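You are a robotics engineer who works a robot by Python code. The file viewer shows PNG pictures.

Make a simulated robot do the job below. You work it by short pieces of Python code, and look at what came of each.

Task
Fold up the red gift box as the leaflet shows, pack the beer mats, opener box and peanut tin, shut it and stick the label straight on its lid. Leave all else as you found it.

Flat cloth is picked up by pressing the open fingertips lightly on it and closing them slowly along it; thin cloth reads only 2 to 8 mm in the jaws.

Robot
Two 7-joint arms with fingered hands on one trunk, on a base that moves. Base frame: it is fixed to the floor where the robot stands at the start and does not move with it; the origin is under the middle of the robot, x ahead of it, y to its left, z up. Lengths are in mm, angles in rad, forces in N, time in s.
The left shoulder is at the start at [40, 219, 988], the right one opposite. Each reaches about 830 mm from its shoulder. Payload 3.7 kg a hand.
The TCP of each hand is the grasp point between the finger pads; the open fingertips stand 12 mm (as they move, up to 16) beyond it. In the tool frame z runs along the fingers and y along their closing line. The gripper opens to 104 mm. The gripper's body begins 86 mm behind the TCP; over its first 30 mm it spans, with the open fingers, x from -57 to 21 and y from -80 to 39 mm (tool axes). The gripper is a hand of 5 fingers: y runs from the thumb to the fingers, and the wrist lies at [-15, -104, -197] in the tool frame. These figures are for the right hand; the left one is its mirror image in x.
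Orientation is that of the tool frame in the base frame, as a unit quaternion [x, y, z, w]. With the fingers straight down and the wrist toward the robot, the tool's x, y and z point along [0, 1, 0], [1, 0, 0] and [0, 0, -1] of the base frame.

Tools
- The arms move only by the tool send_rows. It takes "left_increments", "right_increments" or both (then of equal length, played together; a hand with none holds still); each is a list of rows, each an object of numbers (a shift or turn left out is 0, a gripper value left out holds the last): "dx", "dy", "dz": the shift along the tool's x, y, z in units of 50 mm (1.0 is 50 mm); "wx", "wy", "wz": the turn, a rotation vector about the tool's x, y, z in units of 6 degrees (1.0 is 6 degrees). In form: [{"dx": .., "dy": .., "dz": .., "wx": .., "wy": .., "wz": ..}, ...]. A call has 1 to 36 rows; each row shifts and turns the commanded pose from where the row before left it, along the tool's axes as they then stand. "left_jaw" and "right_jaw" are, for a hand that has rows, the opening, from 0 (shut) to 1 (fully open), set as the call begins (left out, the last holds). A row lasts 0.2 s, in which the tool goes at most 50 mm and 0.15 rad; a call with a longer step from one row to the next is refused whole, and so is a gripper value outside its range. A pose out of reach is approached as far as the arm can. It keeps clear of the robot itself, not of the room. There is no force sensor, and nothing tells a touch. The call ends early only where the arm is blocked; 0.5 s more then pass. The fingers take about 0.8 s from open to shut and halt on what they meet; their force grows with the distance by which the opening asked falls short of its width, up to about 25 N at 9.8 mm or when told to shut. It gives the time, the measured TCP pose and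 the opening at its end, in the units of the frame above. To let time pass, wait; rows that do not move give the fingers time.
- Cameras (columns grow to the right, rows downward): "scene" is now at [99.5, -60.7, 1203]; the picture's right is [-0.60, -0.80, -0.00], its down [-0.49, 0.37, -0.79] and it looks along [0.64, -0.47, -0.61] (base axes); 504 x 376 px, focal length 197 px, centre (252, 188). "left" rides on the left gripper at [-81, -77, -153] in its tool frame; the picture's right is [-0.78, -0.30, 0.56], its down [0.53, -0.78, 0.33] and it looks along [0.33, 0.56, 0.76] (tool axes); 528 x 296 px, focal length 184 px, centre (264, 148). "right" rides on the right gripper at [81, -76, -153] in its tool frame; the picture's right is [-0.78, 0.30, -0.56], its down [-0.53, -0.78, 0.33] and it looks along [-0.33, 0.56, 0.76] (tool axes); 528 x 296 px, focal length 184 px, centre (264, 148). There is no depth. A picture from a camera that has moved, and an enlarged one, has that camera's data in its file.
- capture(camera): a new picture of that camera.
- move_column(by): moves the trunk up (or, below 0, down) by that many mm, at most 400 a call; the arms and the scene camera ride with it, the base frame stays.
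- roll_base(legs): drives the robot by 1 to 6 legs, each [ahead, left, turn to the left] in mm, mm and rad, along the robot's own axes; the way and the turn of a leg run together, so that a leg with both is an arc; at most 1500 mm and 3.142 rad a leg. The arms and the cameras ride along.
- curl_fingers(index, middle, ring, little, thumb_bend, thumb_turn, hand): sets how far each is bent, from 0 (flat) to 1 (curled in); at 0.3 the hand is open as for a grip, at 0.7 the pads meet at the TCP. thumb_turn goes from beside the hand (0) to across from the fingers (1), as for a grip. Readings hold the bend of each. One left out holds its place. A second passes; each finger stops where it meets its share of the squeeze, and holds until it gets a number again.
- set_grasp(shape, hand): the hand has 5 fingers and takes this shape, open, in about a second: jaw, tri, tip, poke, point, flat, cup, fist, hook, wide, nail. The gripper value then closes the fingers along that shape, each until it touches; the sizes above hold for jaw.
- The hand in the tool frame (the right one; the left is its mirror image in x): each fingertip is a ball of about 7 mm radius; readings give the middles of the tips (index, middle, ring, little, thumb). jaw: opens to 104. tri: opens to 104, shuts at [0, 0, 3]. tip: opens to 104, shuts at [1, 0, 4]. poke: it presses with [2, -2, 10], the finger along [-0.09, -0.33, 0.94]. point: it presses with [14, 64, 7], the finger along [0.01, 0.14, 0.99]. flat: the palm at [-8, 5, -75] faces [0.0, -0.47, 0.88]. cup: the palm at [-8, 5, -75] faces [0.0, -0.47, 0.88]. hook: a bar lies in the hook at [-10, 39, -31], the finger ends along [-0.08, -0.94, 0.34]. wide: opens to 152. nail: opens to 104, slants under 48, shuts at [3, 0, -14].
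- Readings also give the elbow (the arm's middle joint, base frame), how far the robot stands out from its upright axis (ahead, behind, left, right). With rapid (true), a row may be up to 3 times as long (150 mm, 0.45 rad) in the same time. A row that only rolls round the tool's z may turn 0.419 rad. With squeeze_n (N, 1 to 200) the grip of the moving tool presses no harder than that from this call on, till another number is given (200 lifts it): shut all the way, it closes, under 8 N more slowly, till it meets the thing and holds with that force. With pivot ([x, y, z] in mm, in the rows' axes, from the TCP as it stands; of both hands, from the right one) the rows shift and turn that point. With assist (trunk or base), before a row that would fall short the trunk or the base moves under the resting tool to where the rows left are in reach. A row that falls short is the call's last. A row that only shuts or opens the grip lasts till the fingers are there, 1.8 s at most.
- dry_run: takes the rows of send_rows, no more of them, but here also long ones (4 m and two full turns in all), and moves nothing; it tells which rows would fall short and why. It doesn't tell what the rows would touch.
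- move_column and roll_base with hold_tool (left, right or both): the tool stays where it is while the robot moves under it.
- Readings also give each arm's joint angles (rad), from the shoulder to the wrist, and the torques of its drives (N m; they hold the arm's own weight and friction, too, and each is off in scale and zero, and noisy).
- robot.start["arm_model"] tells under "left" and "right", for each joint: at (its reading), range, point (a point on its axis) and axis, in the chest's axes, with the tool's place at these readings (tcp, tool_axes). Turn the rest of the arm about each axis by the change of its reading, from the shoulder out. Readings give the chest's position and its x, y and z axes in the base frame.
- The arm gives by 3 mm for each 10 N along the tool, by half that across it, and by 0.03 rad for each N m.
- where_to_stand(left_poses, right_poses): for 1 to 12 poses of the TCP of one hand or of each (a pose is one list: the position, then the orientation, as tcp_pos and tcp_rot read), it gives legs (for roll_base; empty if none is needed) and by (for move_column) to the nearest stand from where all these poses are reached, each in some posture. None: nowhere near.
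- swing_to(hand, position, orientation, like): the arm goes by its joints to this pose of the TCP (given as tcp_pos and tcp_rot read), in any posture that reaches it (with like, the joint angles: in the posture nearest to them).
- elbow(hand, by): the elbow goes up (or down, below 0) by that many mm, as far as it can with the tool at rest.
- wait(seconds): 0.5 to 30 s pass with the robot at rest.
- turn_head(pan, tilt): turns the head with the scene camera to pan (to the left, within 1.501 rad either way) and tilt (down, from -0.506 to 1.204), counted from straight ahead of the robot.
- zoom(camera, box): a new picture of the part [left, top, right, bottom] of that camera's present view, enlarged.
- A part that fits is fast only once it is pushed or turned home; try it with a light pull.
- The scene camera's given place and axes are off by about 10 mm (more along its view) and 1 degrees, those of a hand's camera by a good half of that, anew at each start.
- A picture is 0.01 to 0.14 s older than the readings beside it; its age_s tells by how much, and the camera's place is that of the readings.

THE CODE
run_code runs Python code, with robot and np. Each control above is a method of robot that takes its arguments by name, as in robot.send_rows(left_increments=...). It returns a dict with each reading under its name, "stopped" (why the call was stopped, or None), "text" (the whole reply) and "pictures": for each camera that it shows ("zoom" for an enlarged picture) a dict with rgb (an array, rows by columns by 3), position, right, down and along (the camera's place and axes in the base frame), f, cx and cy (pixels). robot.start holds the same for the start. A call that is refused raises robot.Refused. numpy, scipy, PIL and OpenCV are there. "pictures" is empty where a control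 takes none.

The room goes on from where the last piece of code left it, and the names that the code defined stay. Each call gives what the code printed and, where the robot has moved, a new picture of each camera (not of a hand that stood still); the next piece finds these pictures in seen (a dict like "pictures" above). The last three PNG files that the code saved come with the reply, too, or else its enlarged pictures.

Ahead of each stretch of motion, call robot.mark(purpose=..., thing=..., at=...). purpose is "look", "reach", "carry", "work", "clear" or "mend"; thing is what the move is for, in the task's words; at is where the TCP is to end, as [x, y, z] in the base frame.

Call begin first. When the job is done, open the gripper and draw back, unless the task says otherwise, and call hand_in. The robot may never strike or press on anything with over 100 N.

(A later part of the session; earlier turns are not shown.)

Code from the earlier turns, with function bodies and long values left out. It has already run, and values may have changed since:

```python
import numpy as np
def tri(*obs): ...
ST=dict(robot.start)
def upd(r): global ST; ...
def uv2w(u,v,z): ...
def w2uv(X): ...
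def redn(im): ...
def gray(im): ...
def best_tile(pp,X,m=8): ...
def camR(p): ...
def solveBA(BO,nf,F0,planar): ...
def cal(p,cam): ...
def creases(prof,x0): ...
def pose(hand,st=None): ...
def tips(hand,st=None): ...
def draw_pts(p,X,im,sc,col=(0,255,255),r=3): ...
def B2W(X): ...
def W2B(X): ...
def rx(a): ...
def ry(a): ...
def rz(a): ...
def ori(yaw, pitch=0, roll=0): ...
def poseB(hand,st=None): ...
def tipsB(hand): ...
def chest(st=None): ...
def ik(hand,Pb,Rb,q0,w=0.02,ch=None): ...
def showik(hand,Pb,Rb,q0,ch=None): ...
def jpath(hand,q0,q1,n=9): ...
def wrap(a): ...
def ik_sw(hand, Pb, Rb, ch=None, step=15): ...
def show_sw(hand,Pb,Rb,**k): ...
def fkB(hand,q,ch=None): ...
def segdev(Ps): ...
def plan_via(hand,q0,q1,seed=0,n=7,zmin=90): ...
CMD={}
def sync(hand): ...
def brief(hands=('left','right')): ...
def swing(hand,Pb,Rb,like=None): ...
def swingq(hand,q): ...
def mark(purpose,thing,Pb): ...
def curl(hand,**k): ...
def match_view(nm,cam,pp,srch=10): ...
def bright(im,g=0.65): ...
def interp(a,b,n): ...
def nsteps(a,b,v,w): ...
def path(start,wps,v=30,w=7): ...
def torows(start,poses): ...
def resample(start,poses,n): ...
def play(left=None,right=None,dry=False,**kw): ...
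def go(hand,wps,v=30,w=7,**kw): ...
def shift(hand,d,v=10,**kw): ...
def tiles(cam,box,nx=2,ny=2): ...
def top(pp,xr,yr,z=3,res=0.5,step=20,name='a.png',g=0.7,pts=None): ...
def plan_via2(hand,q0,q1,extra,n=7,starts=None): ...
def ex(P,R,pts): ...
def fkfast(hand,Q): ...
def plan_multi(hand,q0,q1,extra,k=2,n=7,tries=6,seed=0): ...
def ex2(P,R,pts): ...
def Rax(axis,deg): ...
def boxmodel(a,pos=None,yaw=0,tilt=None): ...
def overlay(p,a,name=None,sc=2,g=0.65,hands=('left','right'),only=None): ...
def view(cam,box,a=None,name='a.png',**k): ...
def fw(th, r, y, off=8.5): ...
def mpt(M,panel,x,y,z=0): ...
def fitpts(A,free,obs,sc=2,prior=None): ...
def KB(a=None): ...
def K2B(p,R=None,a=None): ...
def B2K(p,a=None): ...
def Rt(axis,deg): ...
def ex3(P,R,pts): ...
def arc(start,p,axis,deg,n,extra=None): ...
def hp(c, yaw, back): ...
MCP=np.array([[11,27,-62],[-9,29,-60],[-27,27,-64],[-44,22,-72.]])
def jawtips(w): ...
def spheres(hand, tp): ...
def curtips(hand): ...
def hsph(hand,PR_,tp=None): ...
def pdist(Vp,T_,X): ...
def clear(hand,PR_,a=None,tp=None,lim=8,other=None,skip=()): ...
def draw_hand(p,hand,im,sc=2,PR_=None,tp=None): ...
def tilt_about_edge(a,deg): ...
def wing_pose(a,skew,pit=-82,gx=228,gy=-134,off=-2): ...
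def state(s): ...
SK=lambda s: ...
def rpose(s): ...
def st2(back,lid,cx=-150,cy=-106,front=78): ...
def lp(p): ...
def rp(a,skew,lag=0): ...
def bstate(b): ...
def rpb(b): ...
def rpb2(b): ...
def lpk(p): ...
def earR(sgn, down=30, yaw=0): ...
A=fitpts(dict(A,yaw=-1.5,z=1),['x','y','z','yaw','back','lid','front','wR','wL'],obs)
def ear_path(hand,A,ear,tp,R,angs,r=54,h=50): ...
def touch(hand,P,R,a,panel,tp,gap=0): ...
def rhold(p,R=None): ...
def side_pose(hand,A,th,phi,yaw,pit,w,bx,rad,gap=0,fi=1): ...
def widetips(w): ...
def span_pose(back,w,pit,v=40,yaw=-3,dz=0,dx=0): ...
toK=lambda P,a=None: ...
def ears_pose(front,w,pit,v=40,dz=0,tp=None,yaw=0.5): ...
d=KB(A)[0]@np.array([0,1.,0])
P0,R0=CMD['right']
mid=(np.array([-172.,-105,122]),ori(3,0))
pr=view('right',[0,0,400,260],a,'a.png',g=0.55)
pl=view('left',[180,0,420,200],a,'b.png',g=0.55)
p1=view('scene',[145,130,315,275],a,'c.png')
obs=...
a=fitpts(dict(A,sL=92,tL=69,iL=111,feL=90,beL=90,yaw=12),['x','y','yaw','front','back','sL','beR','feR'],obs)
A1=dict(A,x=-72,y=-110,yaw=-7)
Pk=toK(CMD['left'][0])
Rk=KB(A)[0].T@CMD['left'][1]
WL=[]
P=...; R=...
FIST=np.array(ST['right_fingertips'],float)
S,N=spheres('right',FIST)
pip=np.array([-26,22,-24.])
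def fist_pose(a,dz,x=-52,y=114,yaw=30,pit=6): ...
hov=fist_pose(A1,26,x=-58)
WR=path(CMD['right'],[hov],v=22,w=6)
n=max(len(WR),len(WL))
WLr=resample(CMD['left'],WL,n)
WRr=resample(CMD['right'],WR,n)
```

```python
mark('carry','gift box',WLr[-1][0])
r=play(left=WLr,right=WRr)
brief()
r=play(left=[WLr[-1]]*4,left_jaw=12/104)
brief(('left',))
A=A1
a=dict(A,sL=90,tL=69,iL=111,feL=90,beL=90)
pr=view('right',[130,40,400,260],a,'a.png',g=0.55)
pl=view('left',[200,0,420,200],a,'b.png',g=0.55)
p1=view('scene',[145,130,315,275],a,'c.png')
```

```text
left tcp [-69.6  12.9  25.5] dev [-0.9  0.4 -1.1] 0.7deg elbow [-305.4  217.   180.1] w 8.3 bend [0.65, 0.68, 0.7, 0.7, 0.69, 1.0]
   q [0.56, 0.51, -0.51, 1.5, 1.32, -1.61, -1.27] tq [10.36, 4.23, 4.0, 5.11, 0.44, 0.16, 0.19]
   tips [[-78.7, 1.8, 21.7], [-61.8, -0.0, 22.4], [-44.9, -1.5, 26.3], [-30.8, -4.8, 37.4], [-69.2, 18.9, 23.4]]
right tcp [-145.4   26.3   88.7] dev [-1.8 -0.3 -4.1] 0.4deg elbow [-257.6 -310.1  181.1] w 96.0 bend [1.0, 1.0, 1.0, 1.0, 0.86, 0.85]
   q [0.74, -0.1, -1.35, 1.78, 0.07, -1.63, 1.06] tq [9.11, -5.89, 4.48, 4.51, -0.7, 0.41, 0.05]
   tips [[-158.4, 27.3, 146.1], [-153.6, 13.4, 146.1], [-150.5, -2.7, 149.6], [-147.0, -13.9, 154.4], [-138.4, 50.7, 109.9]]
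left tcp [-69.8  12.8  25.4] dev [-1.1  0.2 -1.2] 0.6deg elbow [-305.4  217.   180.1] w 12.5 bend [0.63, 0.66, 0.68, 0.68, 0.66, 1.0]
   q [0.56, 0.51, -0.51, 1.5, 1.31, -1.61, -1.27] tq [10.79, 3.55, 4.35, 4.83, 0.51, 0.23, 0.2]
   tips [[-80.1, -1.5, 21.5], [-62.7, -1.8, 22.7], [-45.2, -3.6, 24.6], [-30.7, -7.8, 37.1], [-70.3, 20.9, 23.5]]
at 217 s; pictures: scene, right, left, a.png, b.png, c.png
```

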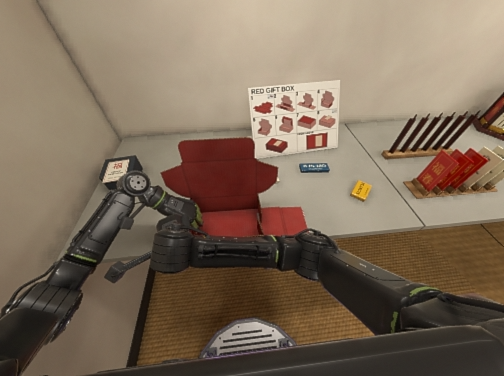

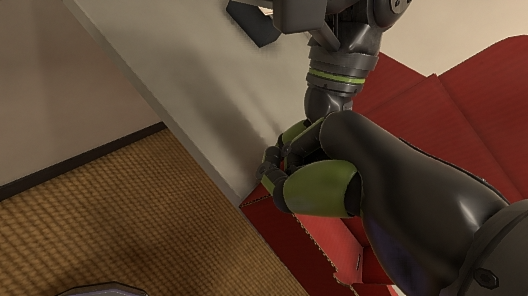

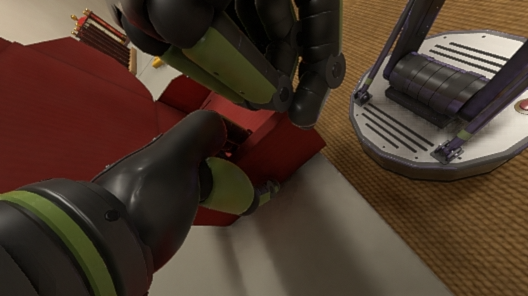

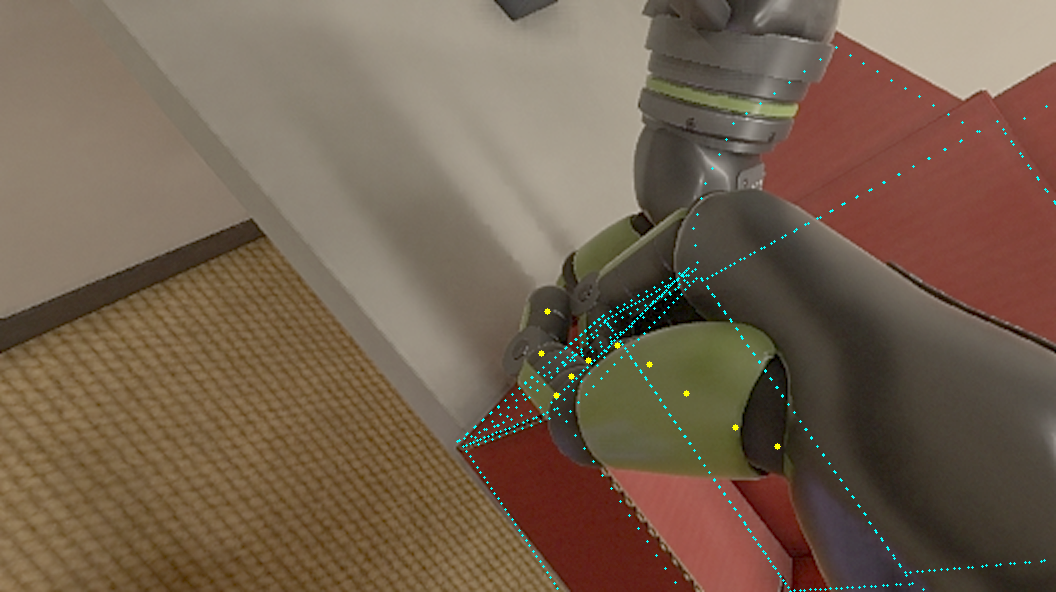

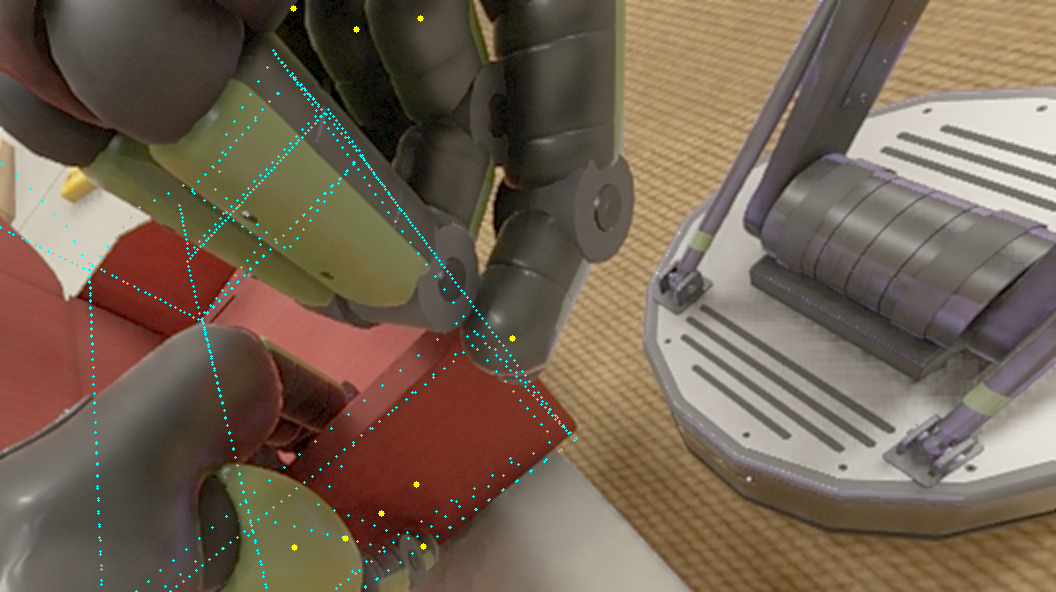

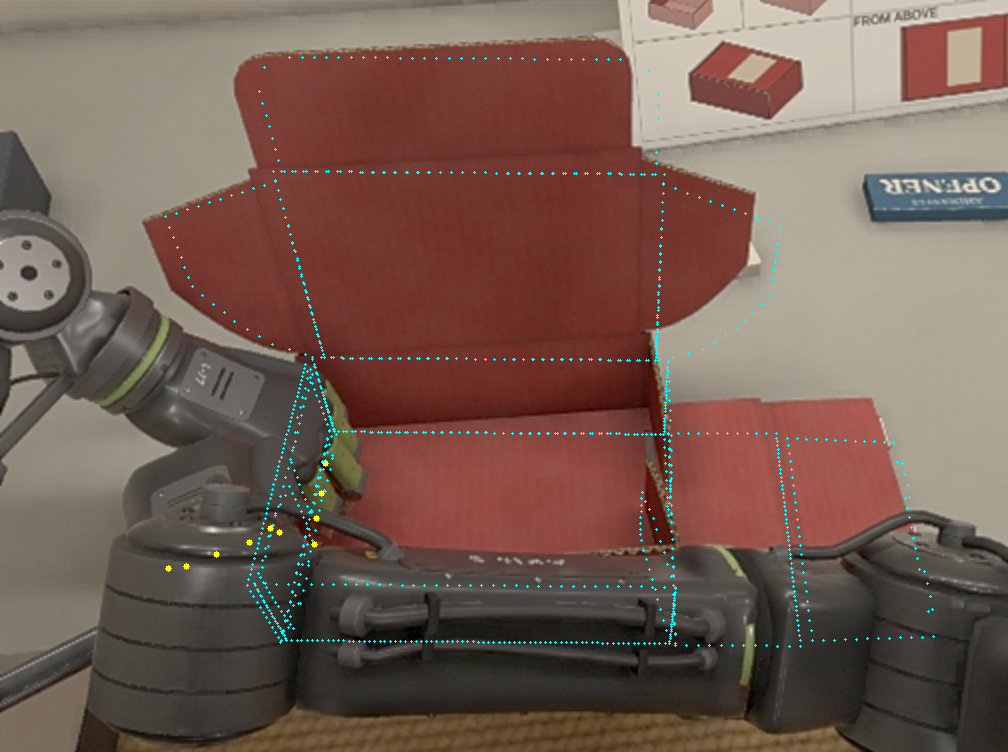

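```python
obs=[(p1,'wR',272,-176,755,194),(p1,'wR',218,-176,749,268),(p1,'wL',218,176,174,292),(p1,'wL',272,176,143,222),(p1,'iR',70.5,-278,873,398),(p1,'back',153,-116.5,652,331),(p1,'base',76,-116.5,648,408),
(pr,'sL',-77,120,457,446),(pl,'sL',-77,120,576,428),(pl,'back',153,-116.5,68,298)]
a=fitpts(dict(A,sL=90,tL=69,iL=111,feL=90,beL=90,yaw=-3),['x','y','yaw','back'],obs)
overlay(pl,a,'b.png')
X,e=tri((pr,588/2,293/2),(pl,450/2,283/2)); Pr,Rr=poseB('right'); print('index PIP side centre',Rr.T@(W2B(X)-Pr),e)
X,e=tri((pr,520/2,352/2),(pl,605/2,208/2)); print('thumb IP side centre',Rr.T@(W2B(X)-Pr),e)
print(ST['right_fingertips'])
print([toK(t,a).round(1).tolist() for t in tipsB('left')])
# strip corners seen by the left camera
pl2=view('left',[245,95,335,165],None,'a.png',g=0.5)
```

```text
{'x': -60.8, 'y': -108.2, 'yaw': -1.8, 'back': 85.3} res [0.4, 2.8, 0.9, 0.9, 2.7, 2.9, 1.2, 3.4, 2.7, 0.4]
index PIP side centre [ 17.1  20.5 -37. ] [0.1, 0.1]
thumb IP side centre [ 26.9  -4.5 -25.8] [0.7, 0.7]
[[5.7, -5.7, -58.3], [-9.0, -6.7, -58.3], [-25.1, -9.7, -62.1], [-36.8, -10.3, -66.9], [19.7, 18.0, -19.6]]
[[-22.7, 106.1, 21.5], [-5.3, 106.3, 22.7], [12.3, 105.0, 24.6], [26.9, 101.3, 37.1], [-13.6, 128.8, 23.5]]
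at 217 s; pictures: b.png, a.png
```

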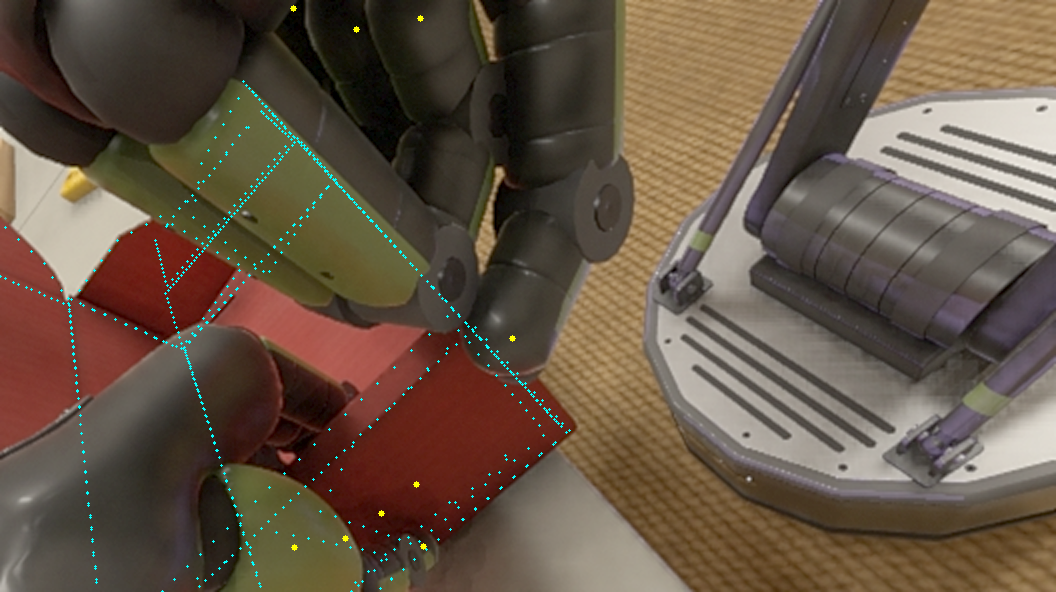

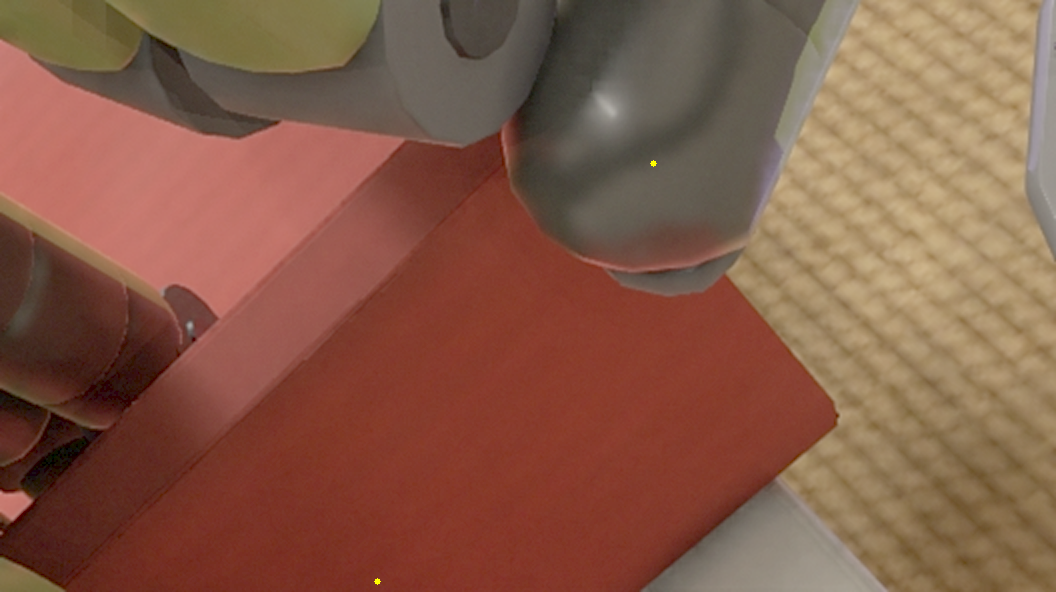

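```python
A.update({k:a[k] for k in ('x','y','yaw','back')})
pip=np.array([-9,21,-33.]); RF=CMD['right'][1]
def fist_at(dz,x=-56,y=114.5): return K2B((x,y,83+7+dz),a=A)-RF@pip,RF
for dz in (8,0,-3):
    q=fist_at(dz); print(q[0].round(),clear('right',q,None,FIST,other=hsph('left',poseB('left'))[0]))
mark('work','top of the left side wall of the gift box',fist_at(-15)[0])
r=go('right',[(*fist_at(9),12),(*fist_at(0),8),(*fist_at(-15),6)])
brief()
Pr,Rr=poseB('right'); print('knuckle',toK(Pr+Rr@pip),[toK(t).round(1).tolist() for t in tipsB('left')])
a=dict(A,sL=90,tL=69,iL=111,feL=90,beL=90)
pl2=view('left',[245,95,335,165],a,'a.png',g=0.5)
pr=view('right',[200,110,340,230],a,'b.png',g=0.55)
```

```text
[-133.    9.   63.] {'OTHER:ring': 4}
[-133.    9.   55.] {'OTHER:ring': 3}
[-133.    9.   52.] {'OTHER:ring': 3}
left tcp [-69.   13.8  27.4] dev [-0.2  1.3  0.8] 0.5deg elbow [-305.6  220.3  177.9] w 12.1 bend [0.65, 0.65, 0.67, 0.67, 0.66, 1.0]
   q [0.56, 0.51, -0.51, 1.5, 1.31, -1.61, -1.27] tq [10.85, 2.96, 4.52, 5.33, 0.66, 0.37, 0.23]
   tips [[-76.5, 2.1, 23.5], [-60.9, -1.4, 23.8], [-43.8, -2.2, 26.5], [-29.7, -7.0, 38.9], [-66.2, 26.2, 24.6]]
right tcp [-131.8    9.4   49.9] dev [ 1.  -0.1  9.9] 1.4deg elbow [-253.  -343.5  181.4] w 96.0 bend [1.0, 1.0, 1.0, 1.0, 0.86, 0.84]
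   q [0.75, -0.01, -1.43, 1.74, 0.05, -1.48, 1.14] tq [2.9, 0.09, -0.44, -1.02, 1.74, -0.69, -0.29]
   tips [[-145.2, 10.2, 107.1], [-140.8, -6.0, 106.4], [-138.2, -20.8, 110.1], [-134.8, -32.1, 114.7], [-125.8, 33.8, 72.8]]
knuckle [-55.6 113.7  85.2] [[-19.2, 109.8, 23.5], [-3.5, 106.8, 23.8], [13.6, 106.5, 26.5], [27.9, 102.1, 38.9], [-9.6, 134.2, 24.6]]
at 219 s; pictures: scene, right, a.png, b.png
```

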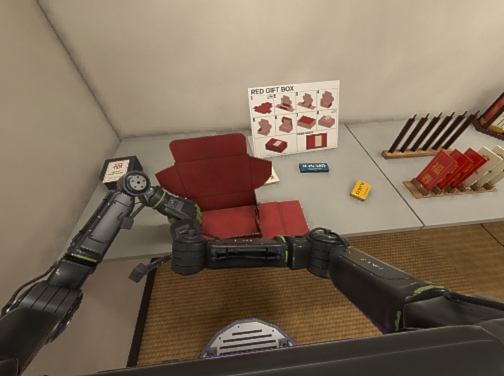

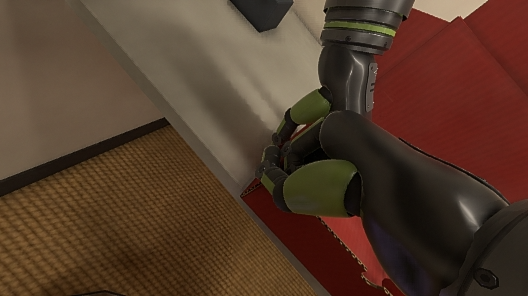

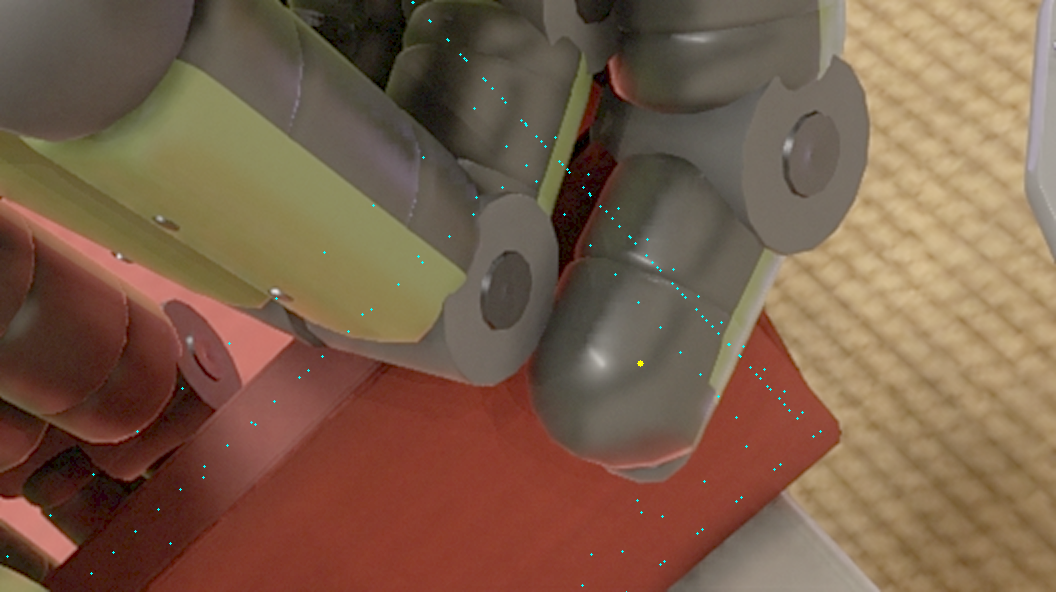

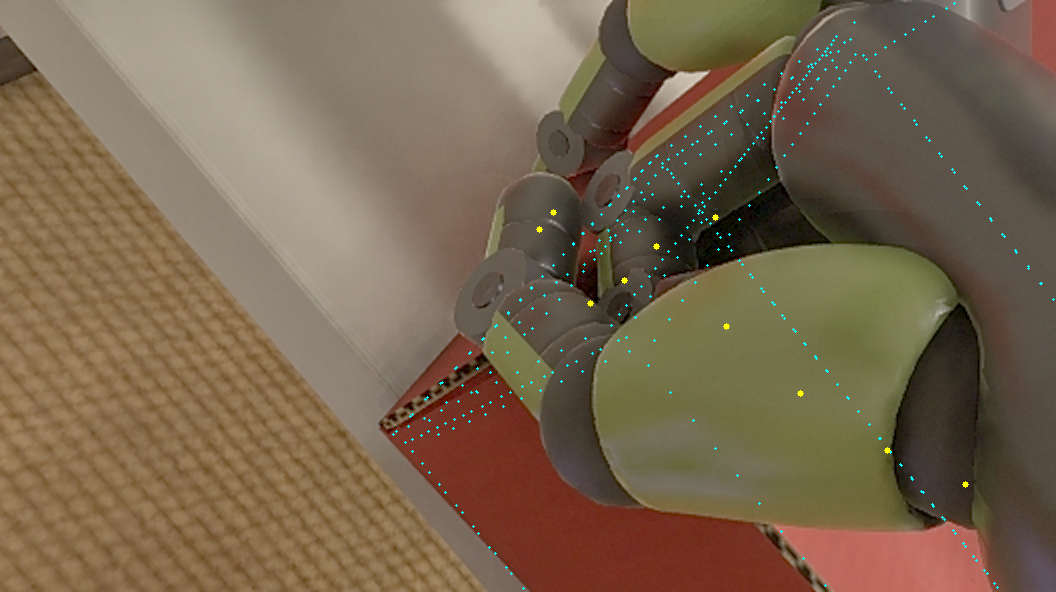

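```python
a=dict(A,sL=90,tL=90,iL=90,feL=90,beL=90)
p1=view('scene',[145,125,315,275],a,'c.png')
pl=view('left',[100,0,420,260],a,'a.png',g=0.55)
pr=view('right',[200,100,460,296],a,'b.png',g=0.55)
```

```text
at 219 s; pictures: c.png, a.png, b.png
```

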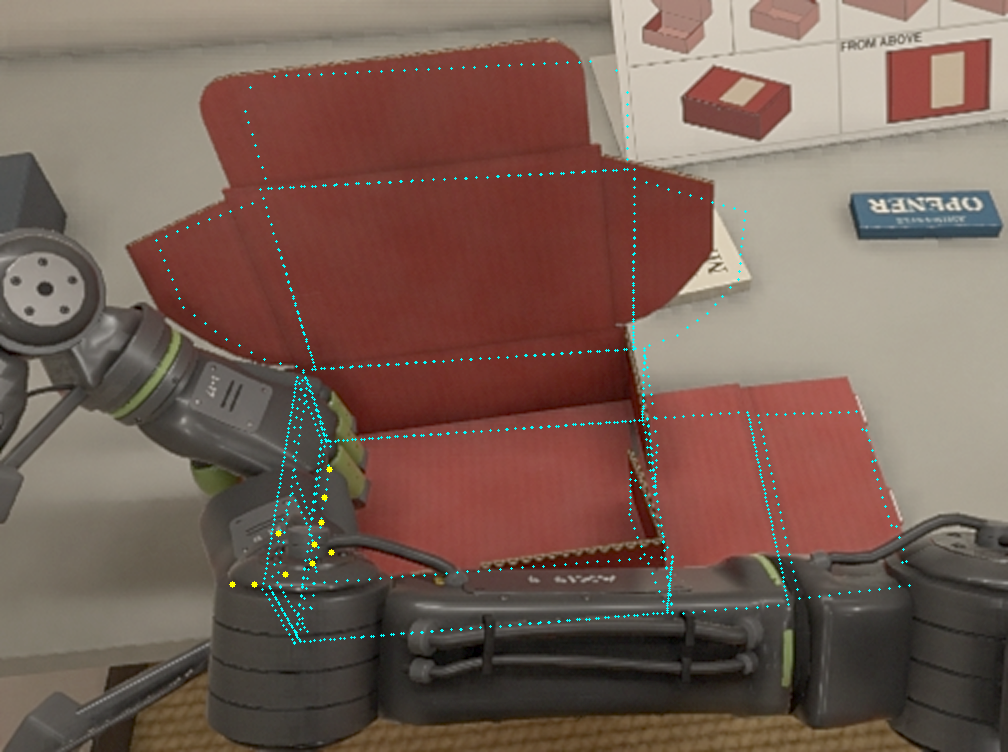

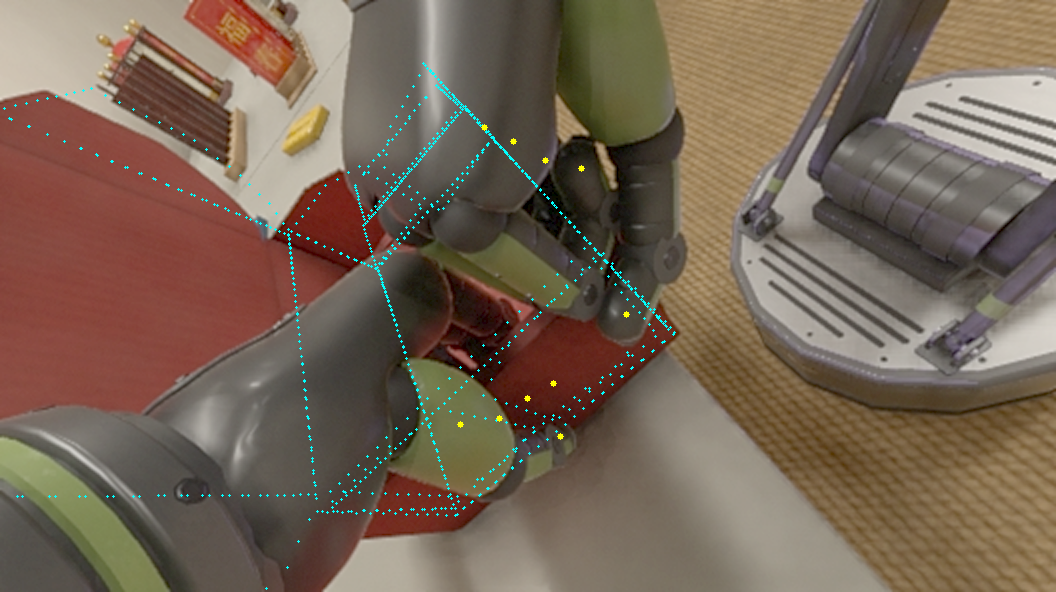

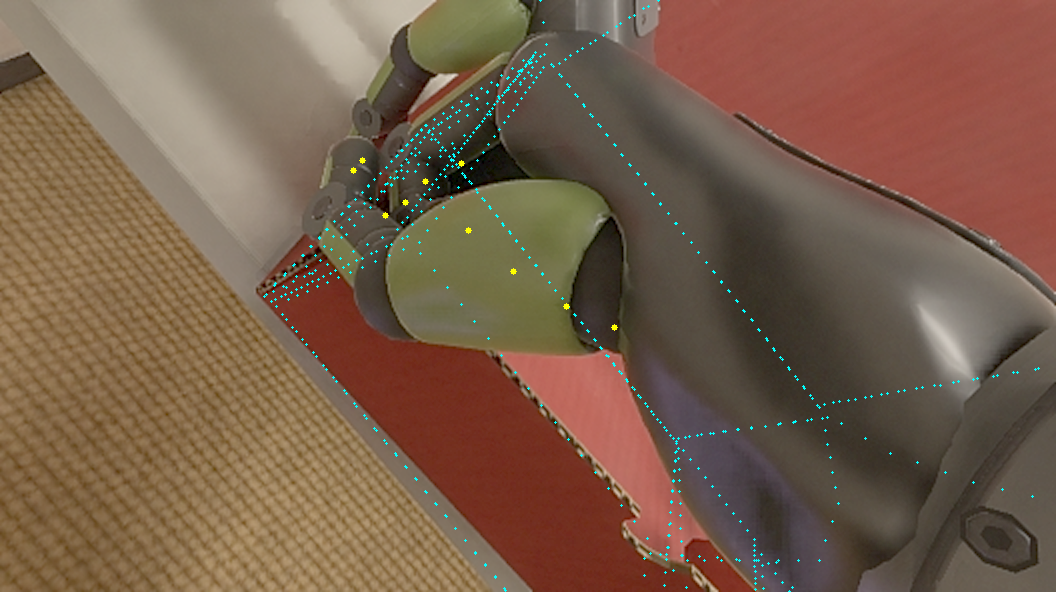

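```python
obs=[(p1,'wR',272,-176,714,182),(p1,'wR',218,-176,711,254),(p1,'wL',218,176,158,316),(p1,'wL',272,176,126,246),(p1,'iR',70.5,-278,848,377),(p1,'back',153,-116.5,628,324),(p1,'base',76,-116.5,630,399),(p1,'front',-152,-116.5,666,540),(p1,'sR',77,-196,738,383),
(pr,'sL',-77,120,257,291),(pl,'sL',-77,120,677,334),(pl,'back',153,-116.5,272,238),(pl,'sL',77,120,459,529),(pl,'wR',272,-176,50,90)]
a=fitpts(dict(A,sL=90,tL=90,iL=90,feL=90,beL=90,yaw=1),['x','y','z','yaw','roll','tilt','back'],obs)
overlay(pl,a,'a.png'); overlay(pr,a,'b.png'); overlay(p1,a,'c.png')
M=boxmodel(a); print('left base edge',mpt(M,'base',0,120),'right',mpt(M,'base',0,-120))
print('knuckle',toK(Pr+Rr@pip,a),[toK(t,a).round(1).tolist() for t in tipsB('left')])
```

```text
{'x': -54.9, 'y': -104.1, 'z': 5.7, 'yaw': 0.8, 'roll': -2.6, 'tilt': 2.1, 'back': 84.1} res [2.2, 2.9, 1.1, 2.0, 2.1, 2.7, 0.9, 1.2, 2.2, 2.3, 1.5, 5.1, 0.8, 4.4]
left base edge [-56.4  15.8   1.8] right [ -53.4 -224.    12.6]
knuckle [-56.4 112.1  85.2] [[-20.1, 106.5, 23.5], [-4.6, 102.8, 23.8], [12.5, 101.7, 26.5], [26.6, 96.7, 38.9], [-9.5, 130.4, 24.6]]
at 219 s; pictures: a.png, b.png, c.png
```

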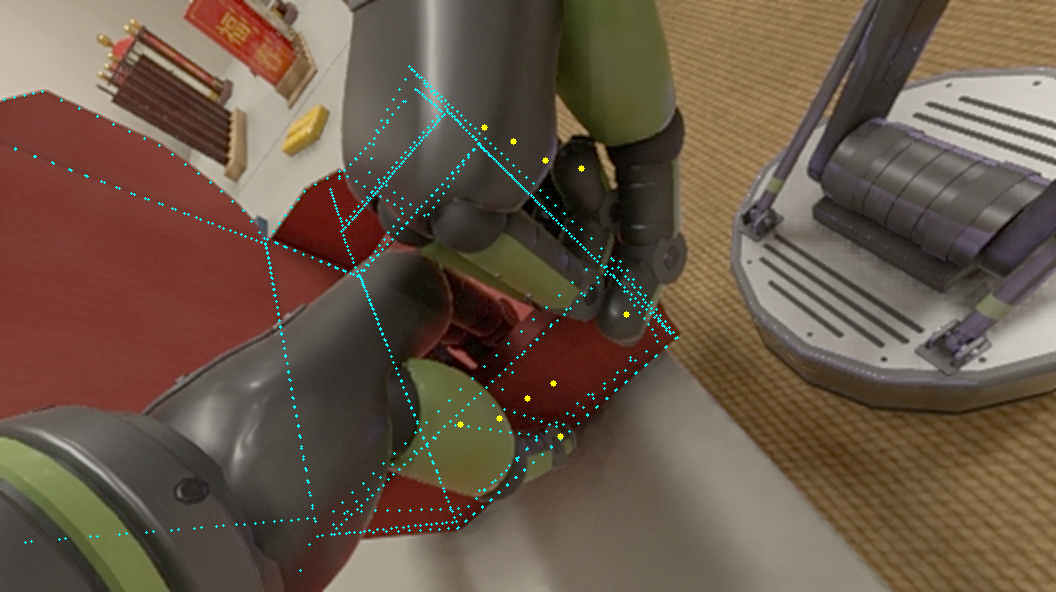

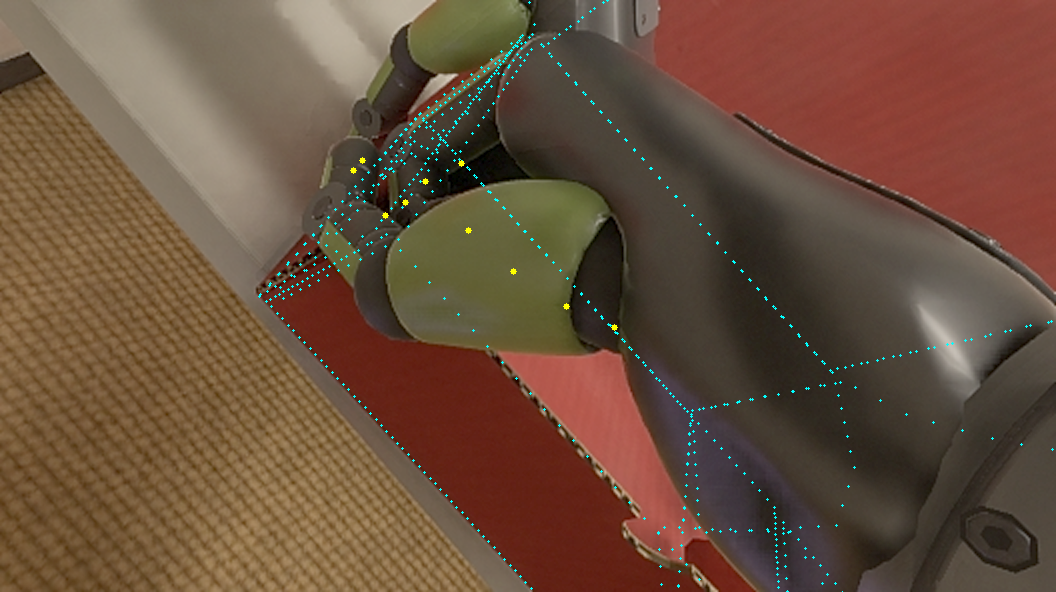

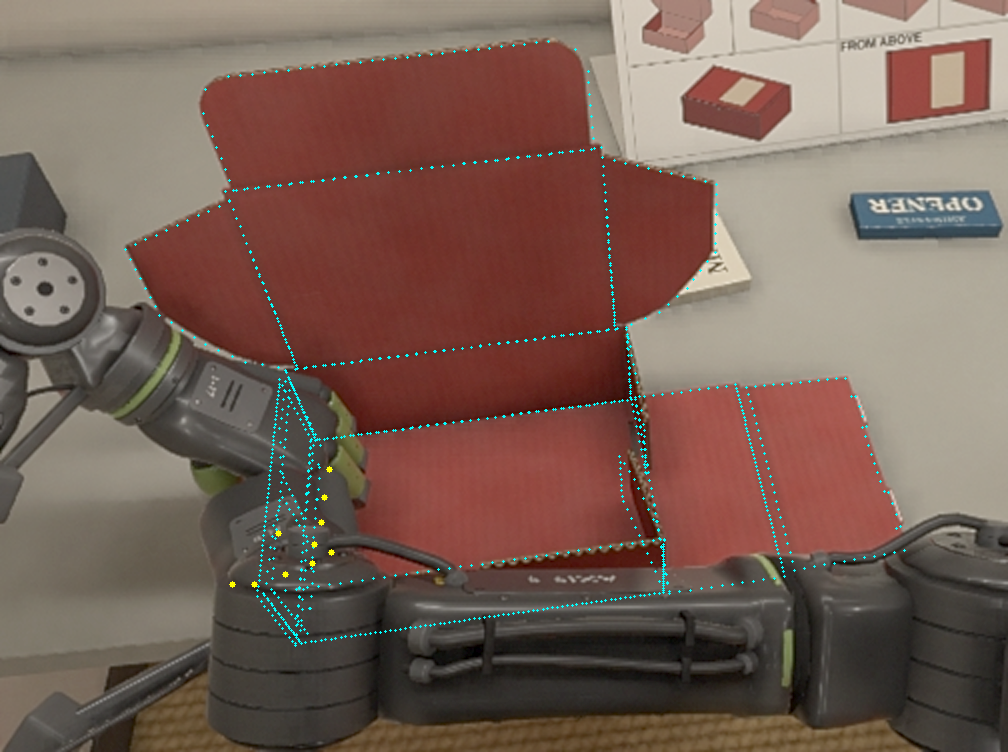

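```python
pl2=view('left',[258,118,303,150],None,'a.png',g=0.45)
pr2=view('right',[250,150,300,200],None,'b.png',g=0.45)
```

```text
at 219 s; pictures: a.png, b.png
```

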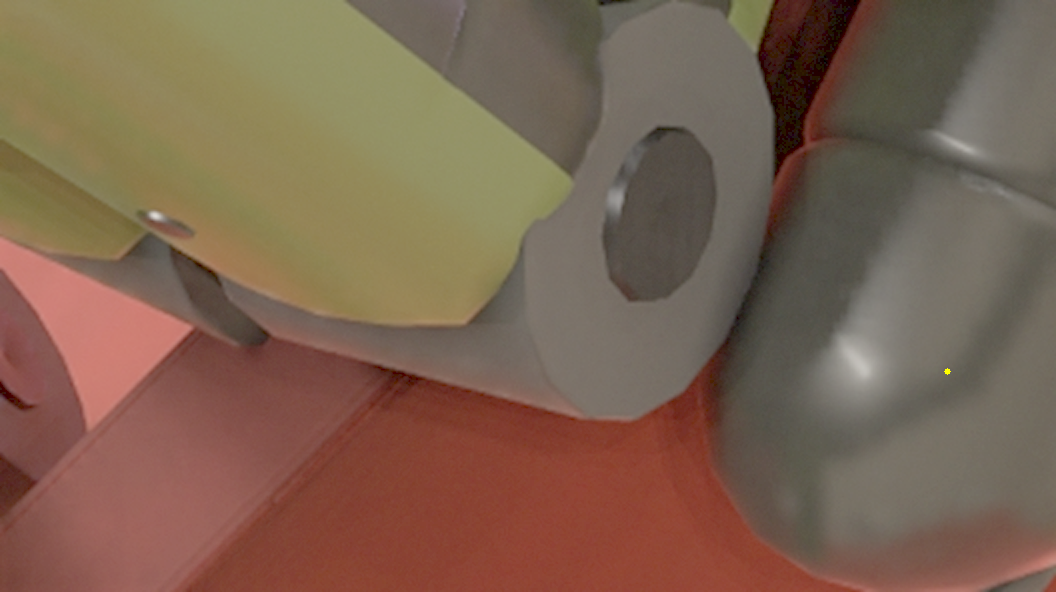

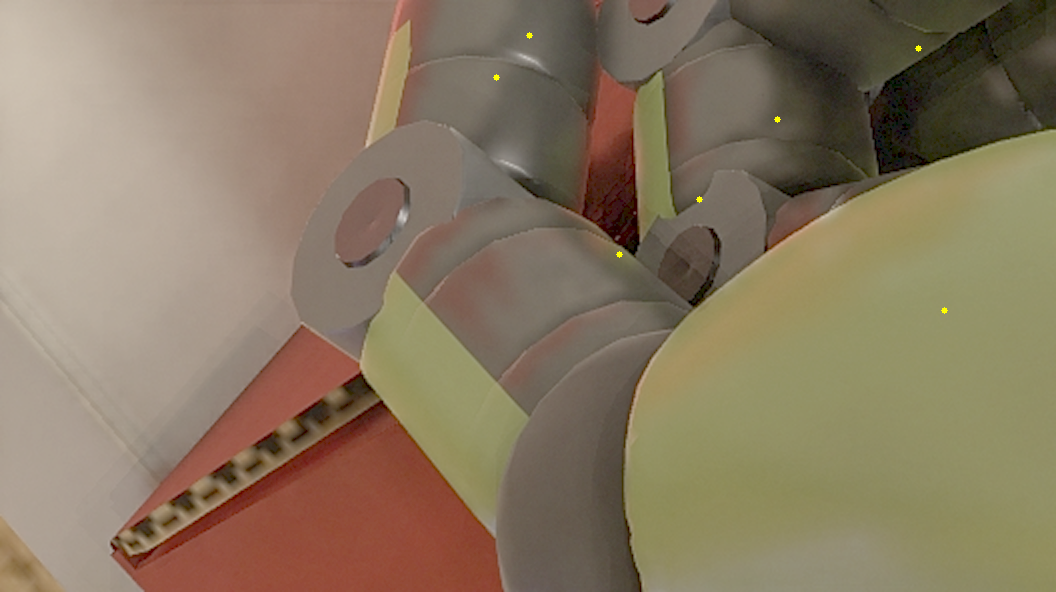

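```python
mark('mend','top of the left side wall of the gift box',fist_at(22)[0])
r=go('right',[(*fist_at(0),8),(*fist_at(22,x=-60,y=118),12)])
brief()
a=dict(A,sL=90,tL=90,iL=90,feL=90,beL=90)
pl2=view('left',[245,95,335,165],None,'a.png',g=0.5)
pl=view('left',[100,0,420,260],a,'b.png',g=0.55)
p1=view('scene',[145,125,315,275],a,'c.png')
```

```text
left tcp [-67.2  13.9  26.3] dev [ 1.5  1.4 -0.3] 0.6deg elbow [-303.2  219.1  180.6] w 12.4 bend [0.65, 0.66, 0.65, 0.65, 0.65, 1.0]
   q [0.56, 0.51, -0.51, 1.5, 1.31, -1.61, -1.27] tq [10.74, 3.04, 4.71, 5.1, 0.66, 0.29, 0.23]
   tips [[-74.8, 2.2, 22.4], [-59.4, -1.2, 22.0], [-41.3, -4.7, 25.7], [-28.6, -10.2, 38.1], [-64.5, 26.3, 23.5]]
right tcp [-135.6   11.3   74.9] dev [ 1.  -1.8 -2.1] 0.4deg elbow [-240.2 -335.1  193.4] w 96.0 bend [1.0, 1.0, 1.0, 1.0, 0.86, 0.85]
   q [0.81, -0.03, -1.43, 1.79, 0.13, -1.57, 1.15] tq [9.8, -5.9, 4.95, 3.77, -0.56, 0.29, -0.04]
   tips [[-148.1, 13.1, 132.3], [-144.3, -2.2, 130.8], [-140.9, -17.8, 135.8], [-137.4, -29.0, 140.5], [-129.0, 35.3, 96.3]]
at 220 s; pictures: scene, right, a.png, b.png, c.png
```

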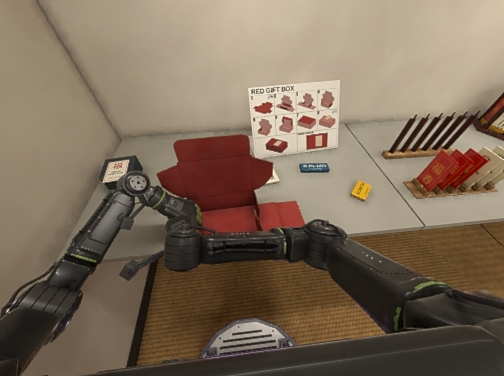

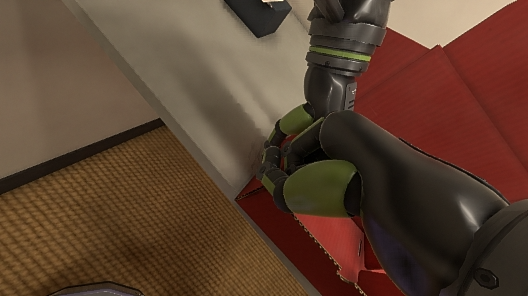

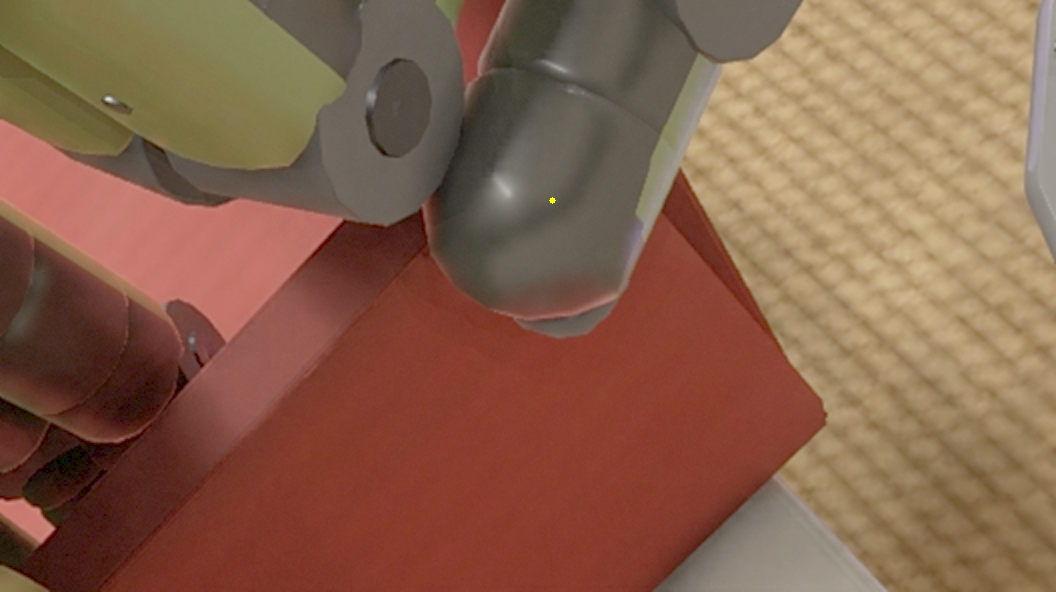

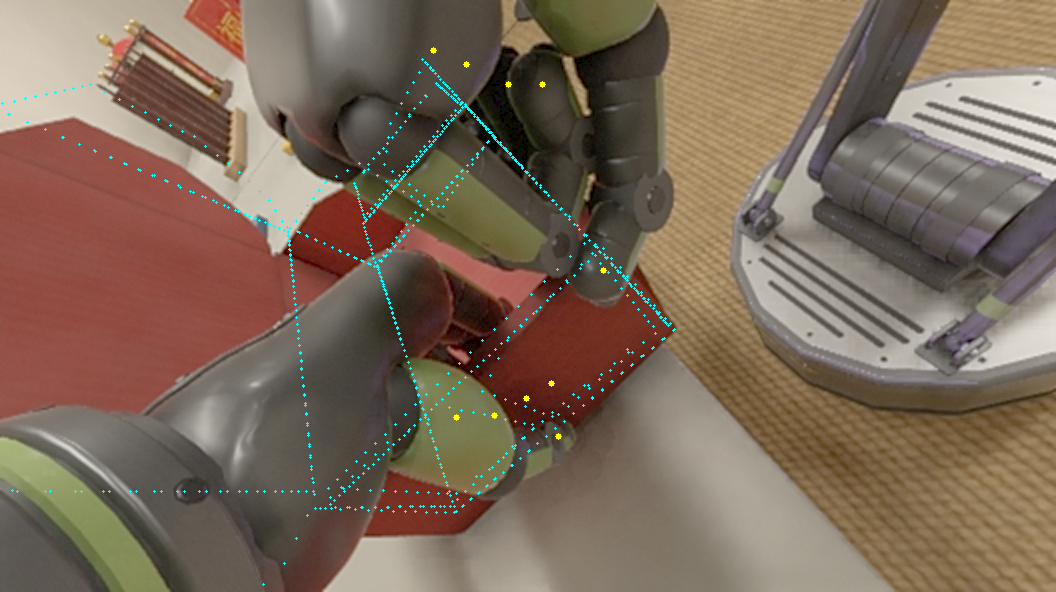

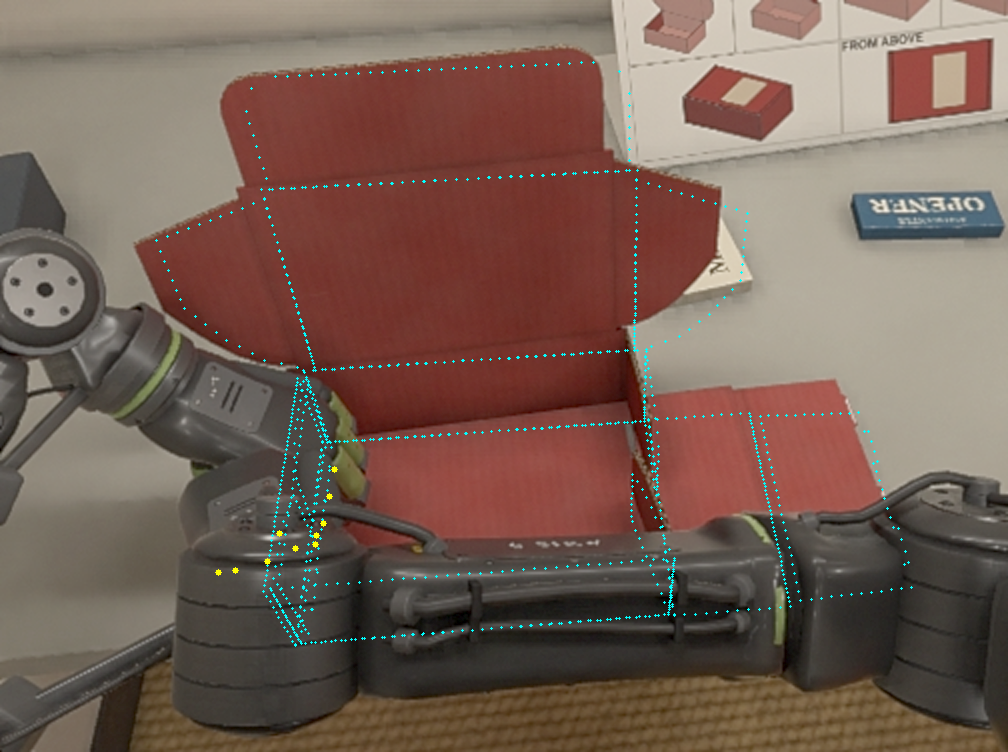

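```python
r=play(left=[CMD['left']]*4,left_jaw=34/104)
brief(('left',))
pl2=view('left',[215,95,335,185],None,'a.png',g=0.45)
p1=view('scene',[180,190,230,240],None,'c.png',g=0.5)
```

```text
left tcp [-67.2  13.8  26.3] dev [ 1.6  1.3 -0.3] 0.6deg elbow [-303.2  219.1  180.6] w 34.7 bend [0.57, 0.57, 0.57, 0.57, 0.57, 1.0]
   q [0.56, 0.51, -0.51, 1.5, 1.31, -1.61, -1.27] tq [11.12, 3.44, 4.68, 4.93, 0.62, 0.32, 0.2]
   tips [[-77.6, -8.7, 22.5], [-62.0, -11.9, 21.8], [-44.9, -16.0, 25.9], [-31.5, -21.2, 38.7], [-62.0, 38.1, 23.6]]
at 222 s; pictures: scene, left, a.png, c.png
```

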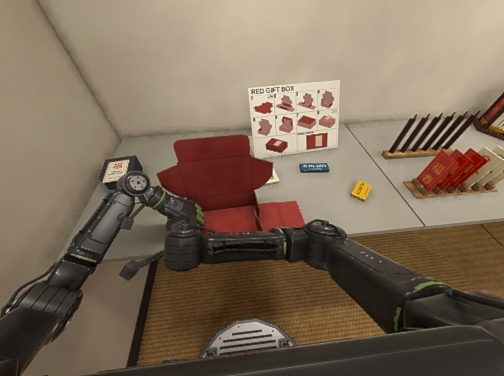

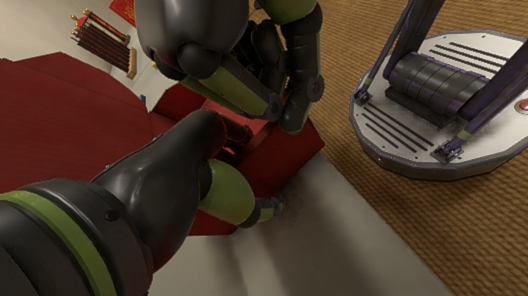

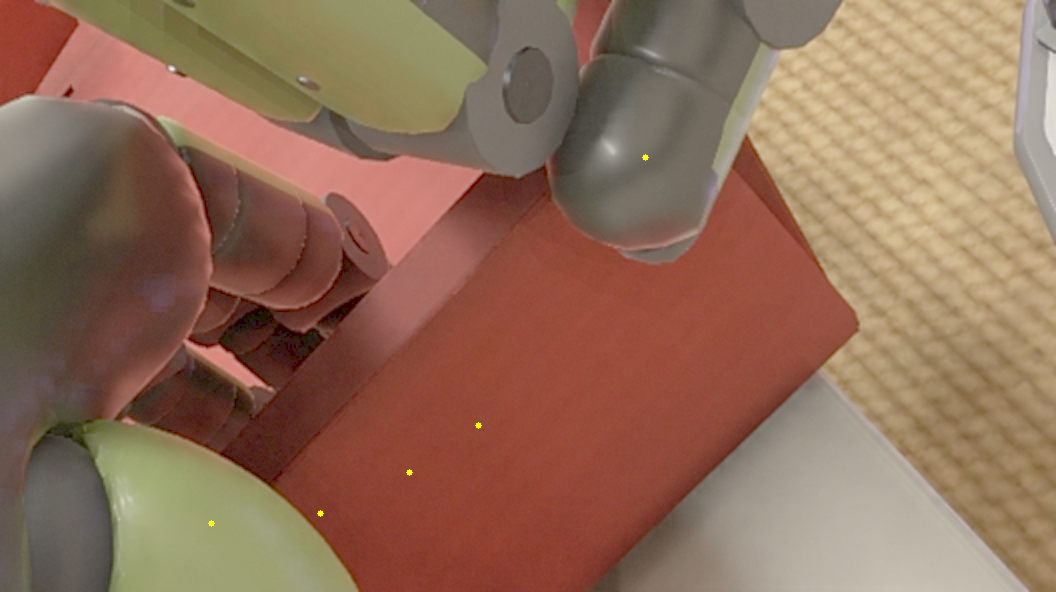

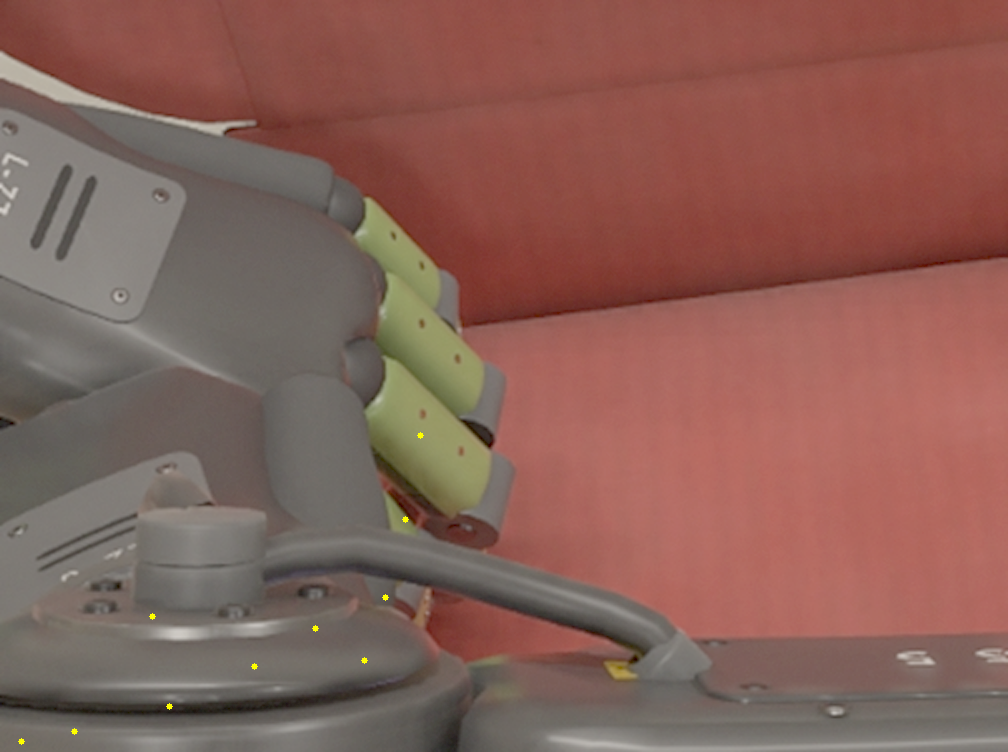

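```python
P0,R0=CMD['right']
q1=(P0+[-22,-25,26],R0); q2=(np.array([-165.,-175,128]),ori(38,18))
mark('clear','left side wall of the gift box',q2[0])
r=go('right',[(*q1,22),q2],v=36,w=6)
r=upd(robot.set_grasp(shape='jaw',hand='right'))
brief()
a=dict(A,x=-55,y=-104,yaw=1.5,sL=90,tL=90,iL=90,feL=90,beL=90)
pr=view('right',[60,20,330,200],None,'a.png',g=0.5)
p1=view('scene',[145,125,315,275],None,'c.png')
p2=view('scene',[178,195,228,258],None,'b.png',g=0.5)
```

```text
left tcp [-69.3  12.9  26.7] dev [-0.5  0.3  0.1] 0.6deg elbow [-302.7  219.   178.7] w 34.7 bend [0.57, 0.57, 0.57, 0.57, 0.57, 1.0]
   q [0.56, 0.51, -0.51, 1.5, 1.31, -1.61, -1.27] tq [11.19, 3.84, 4.43, 5.19, 0.62, 0.33, 0.23]
   tips [[-79.7, -9.7, 22.9], [-64.1, -12.9, 22.2], [-47.0, -17.0, 26.3], [-33.6, -22.1, 39.1], [-64.1, 37.2, 24.0]]
right tcp [-166.1 -175.8  126.6] dev [-1.1 -0.8 -1.4] 0.5deg elbow [-301.1 -574.7  242.3] w 94.7 bend [0.33, 0.33, 0.34, 0.4, 0.34, 0.95]
   q [0.78, 0.78, -1.37, 2.48, 0.16, -1.17, 1.0] tq [8.41, 2.18, 4.51, 4.08, -0.76, 0.51, -0.02]
   tips [[-127.7, -137.5, 138.9], [-116.9, -151.7, 139.0], [-108.2, -165.1, 141.7], [-107.0, -185.5, 154.6], [-209.0, -204.8, 106.2]]
at 227 s; pictures: scene, right, a.png, c.png, b.png
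```

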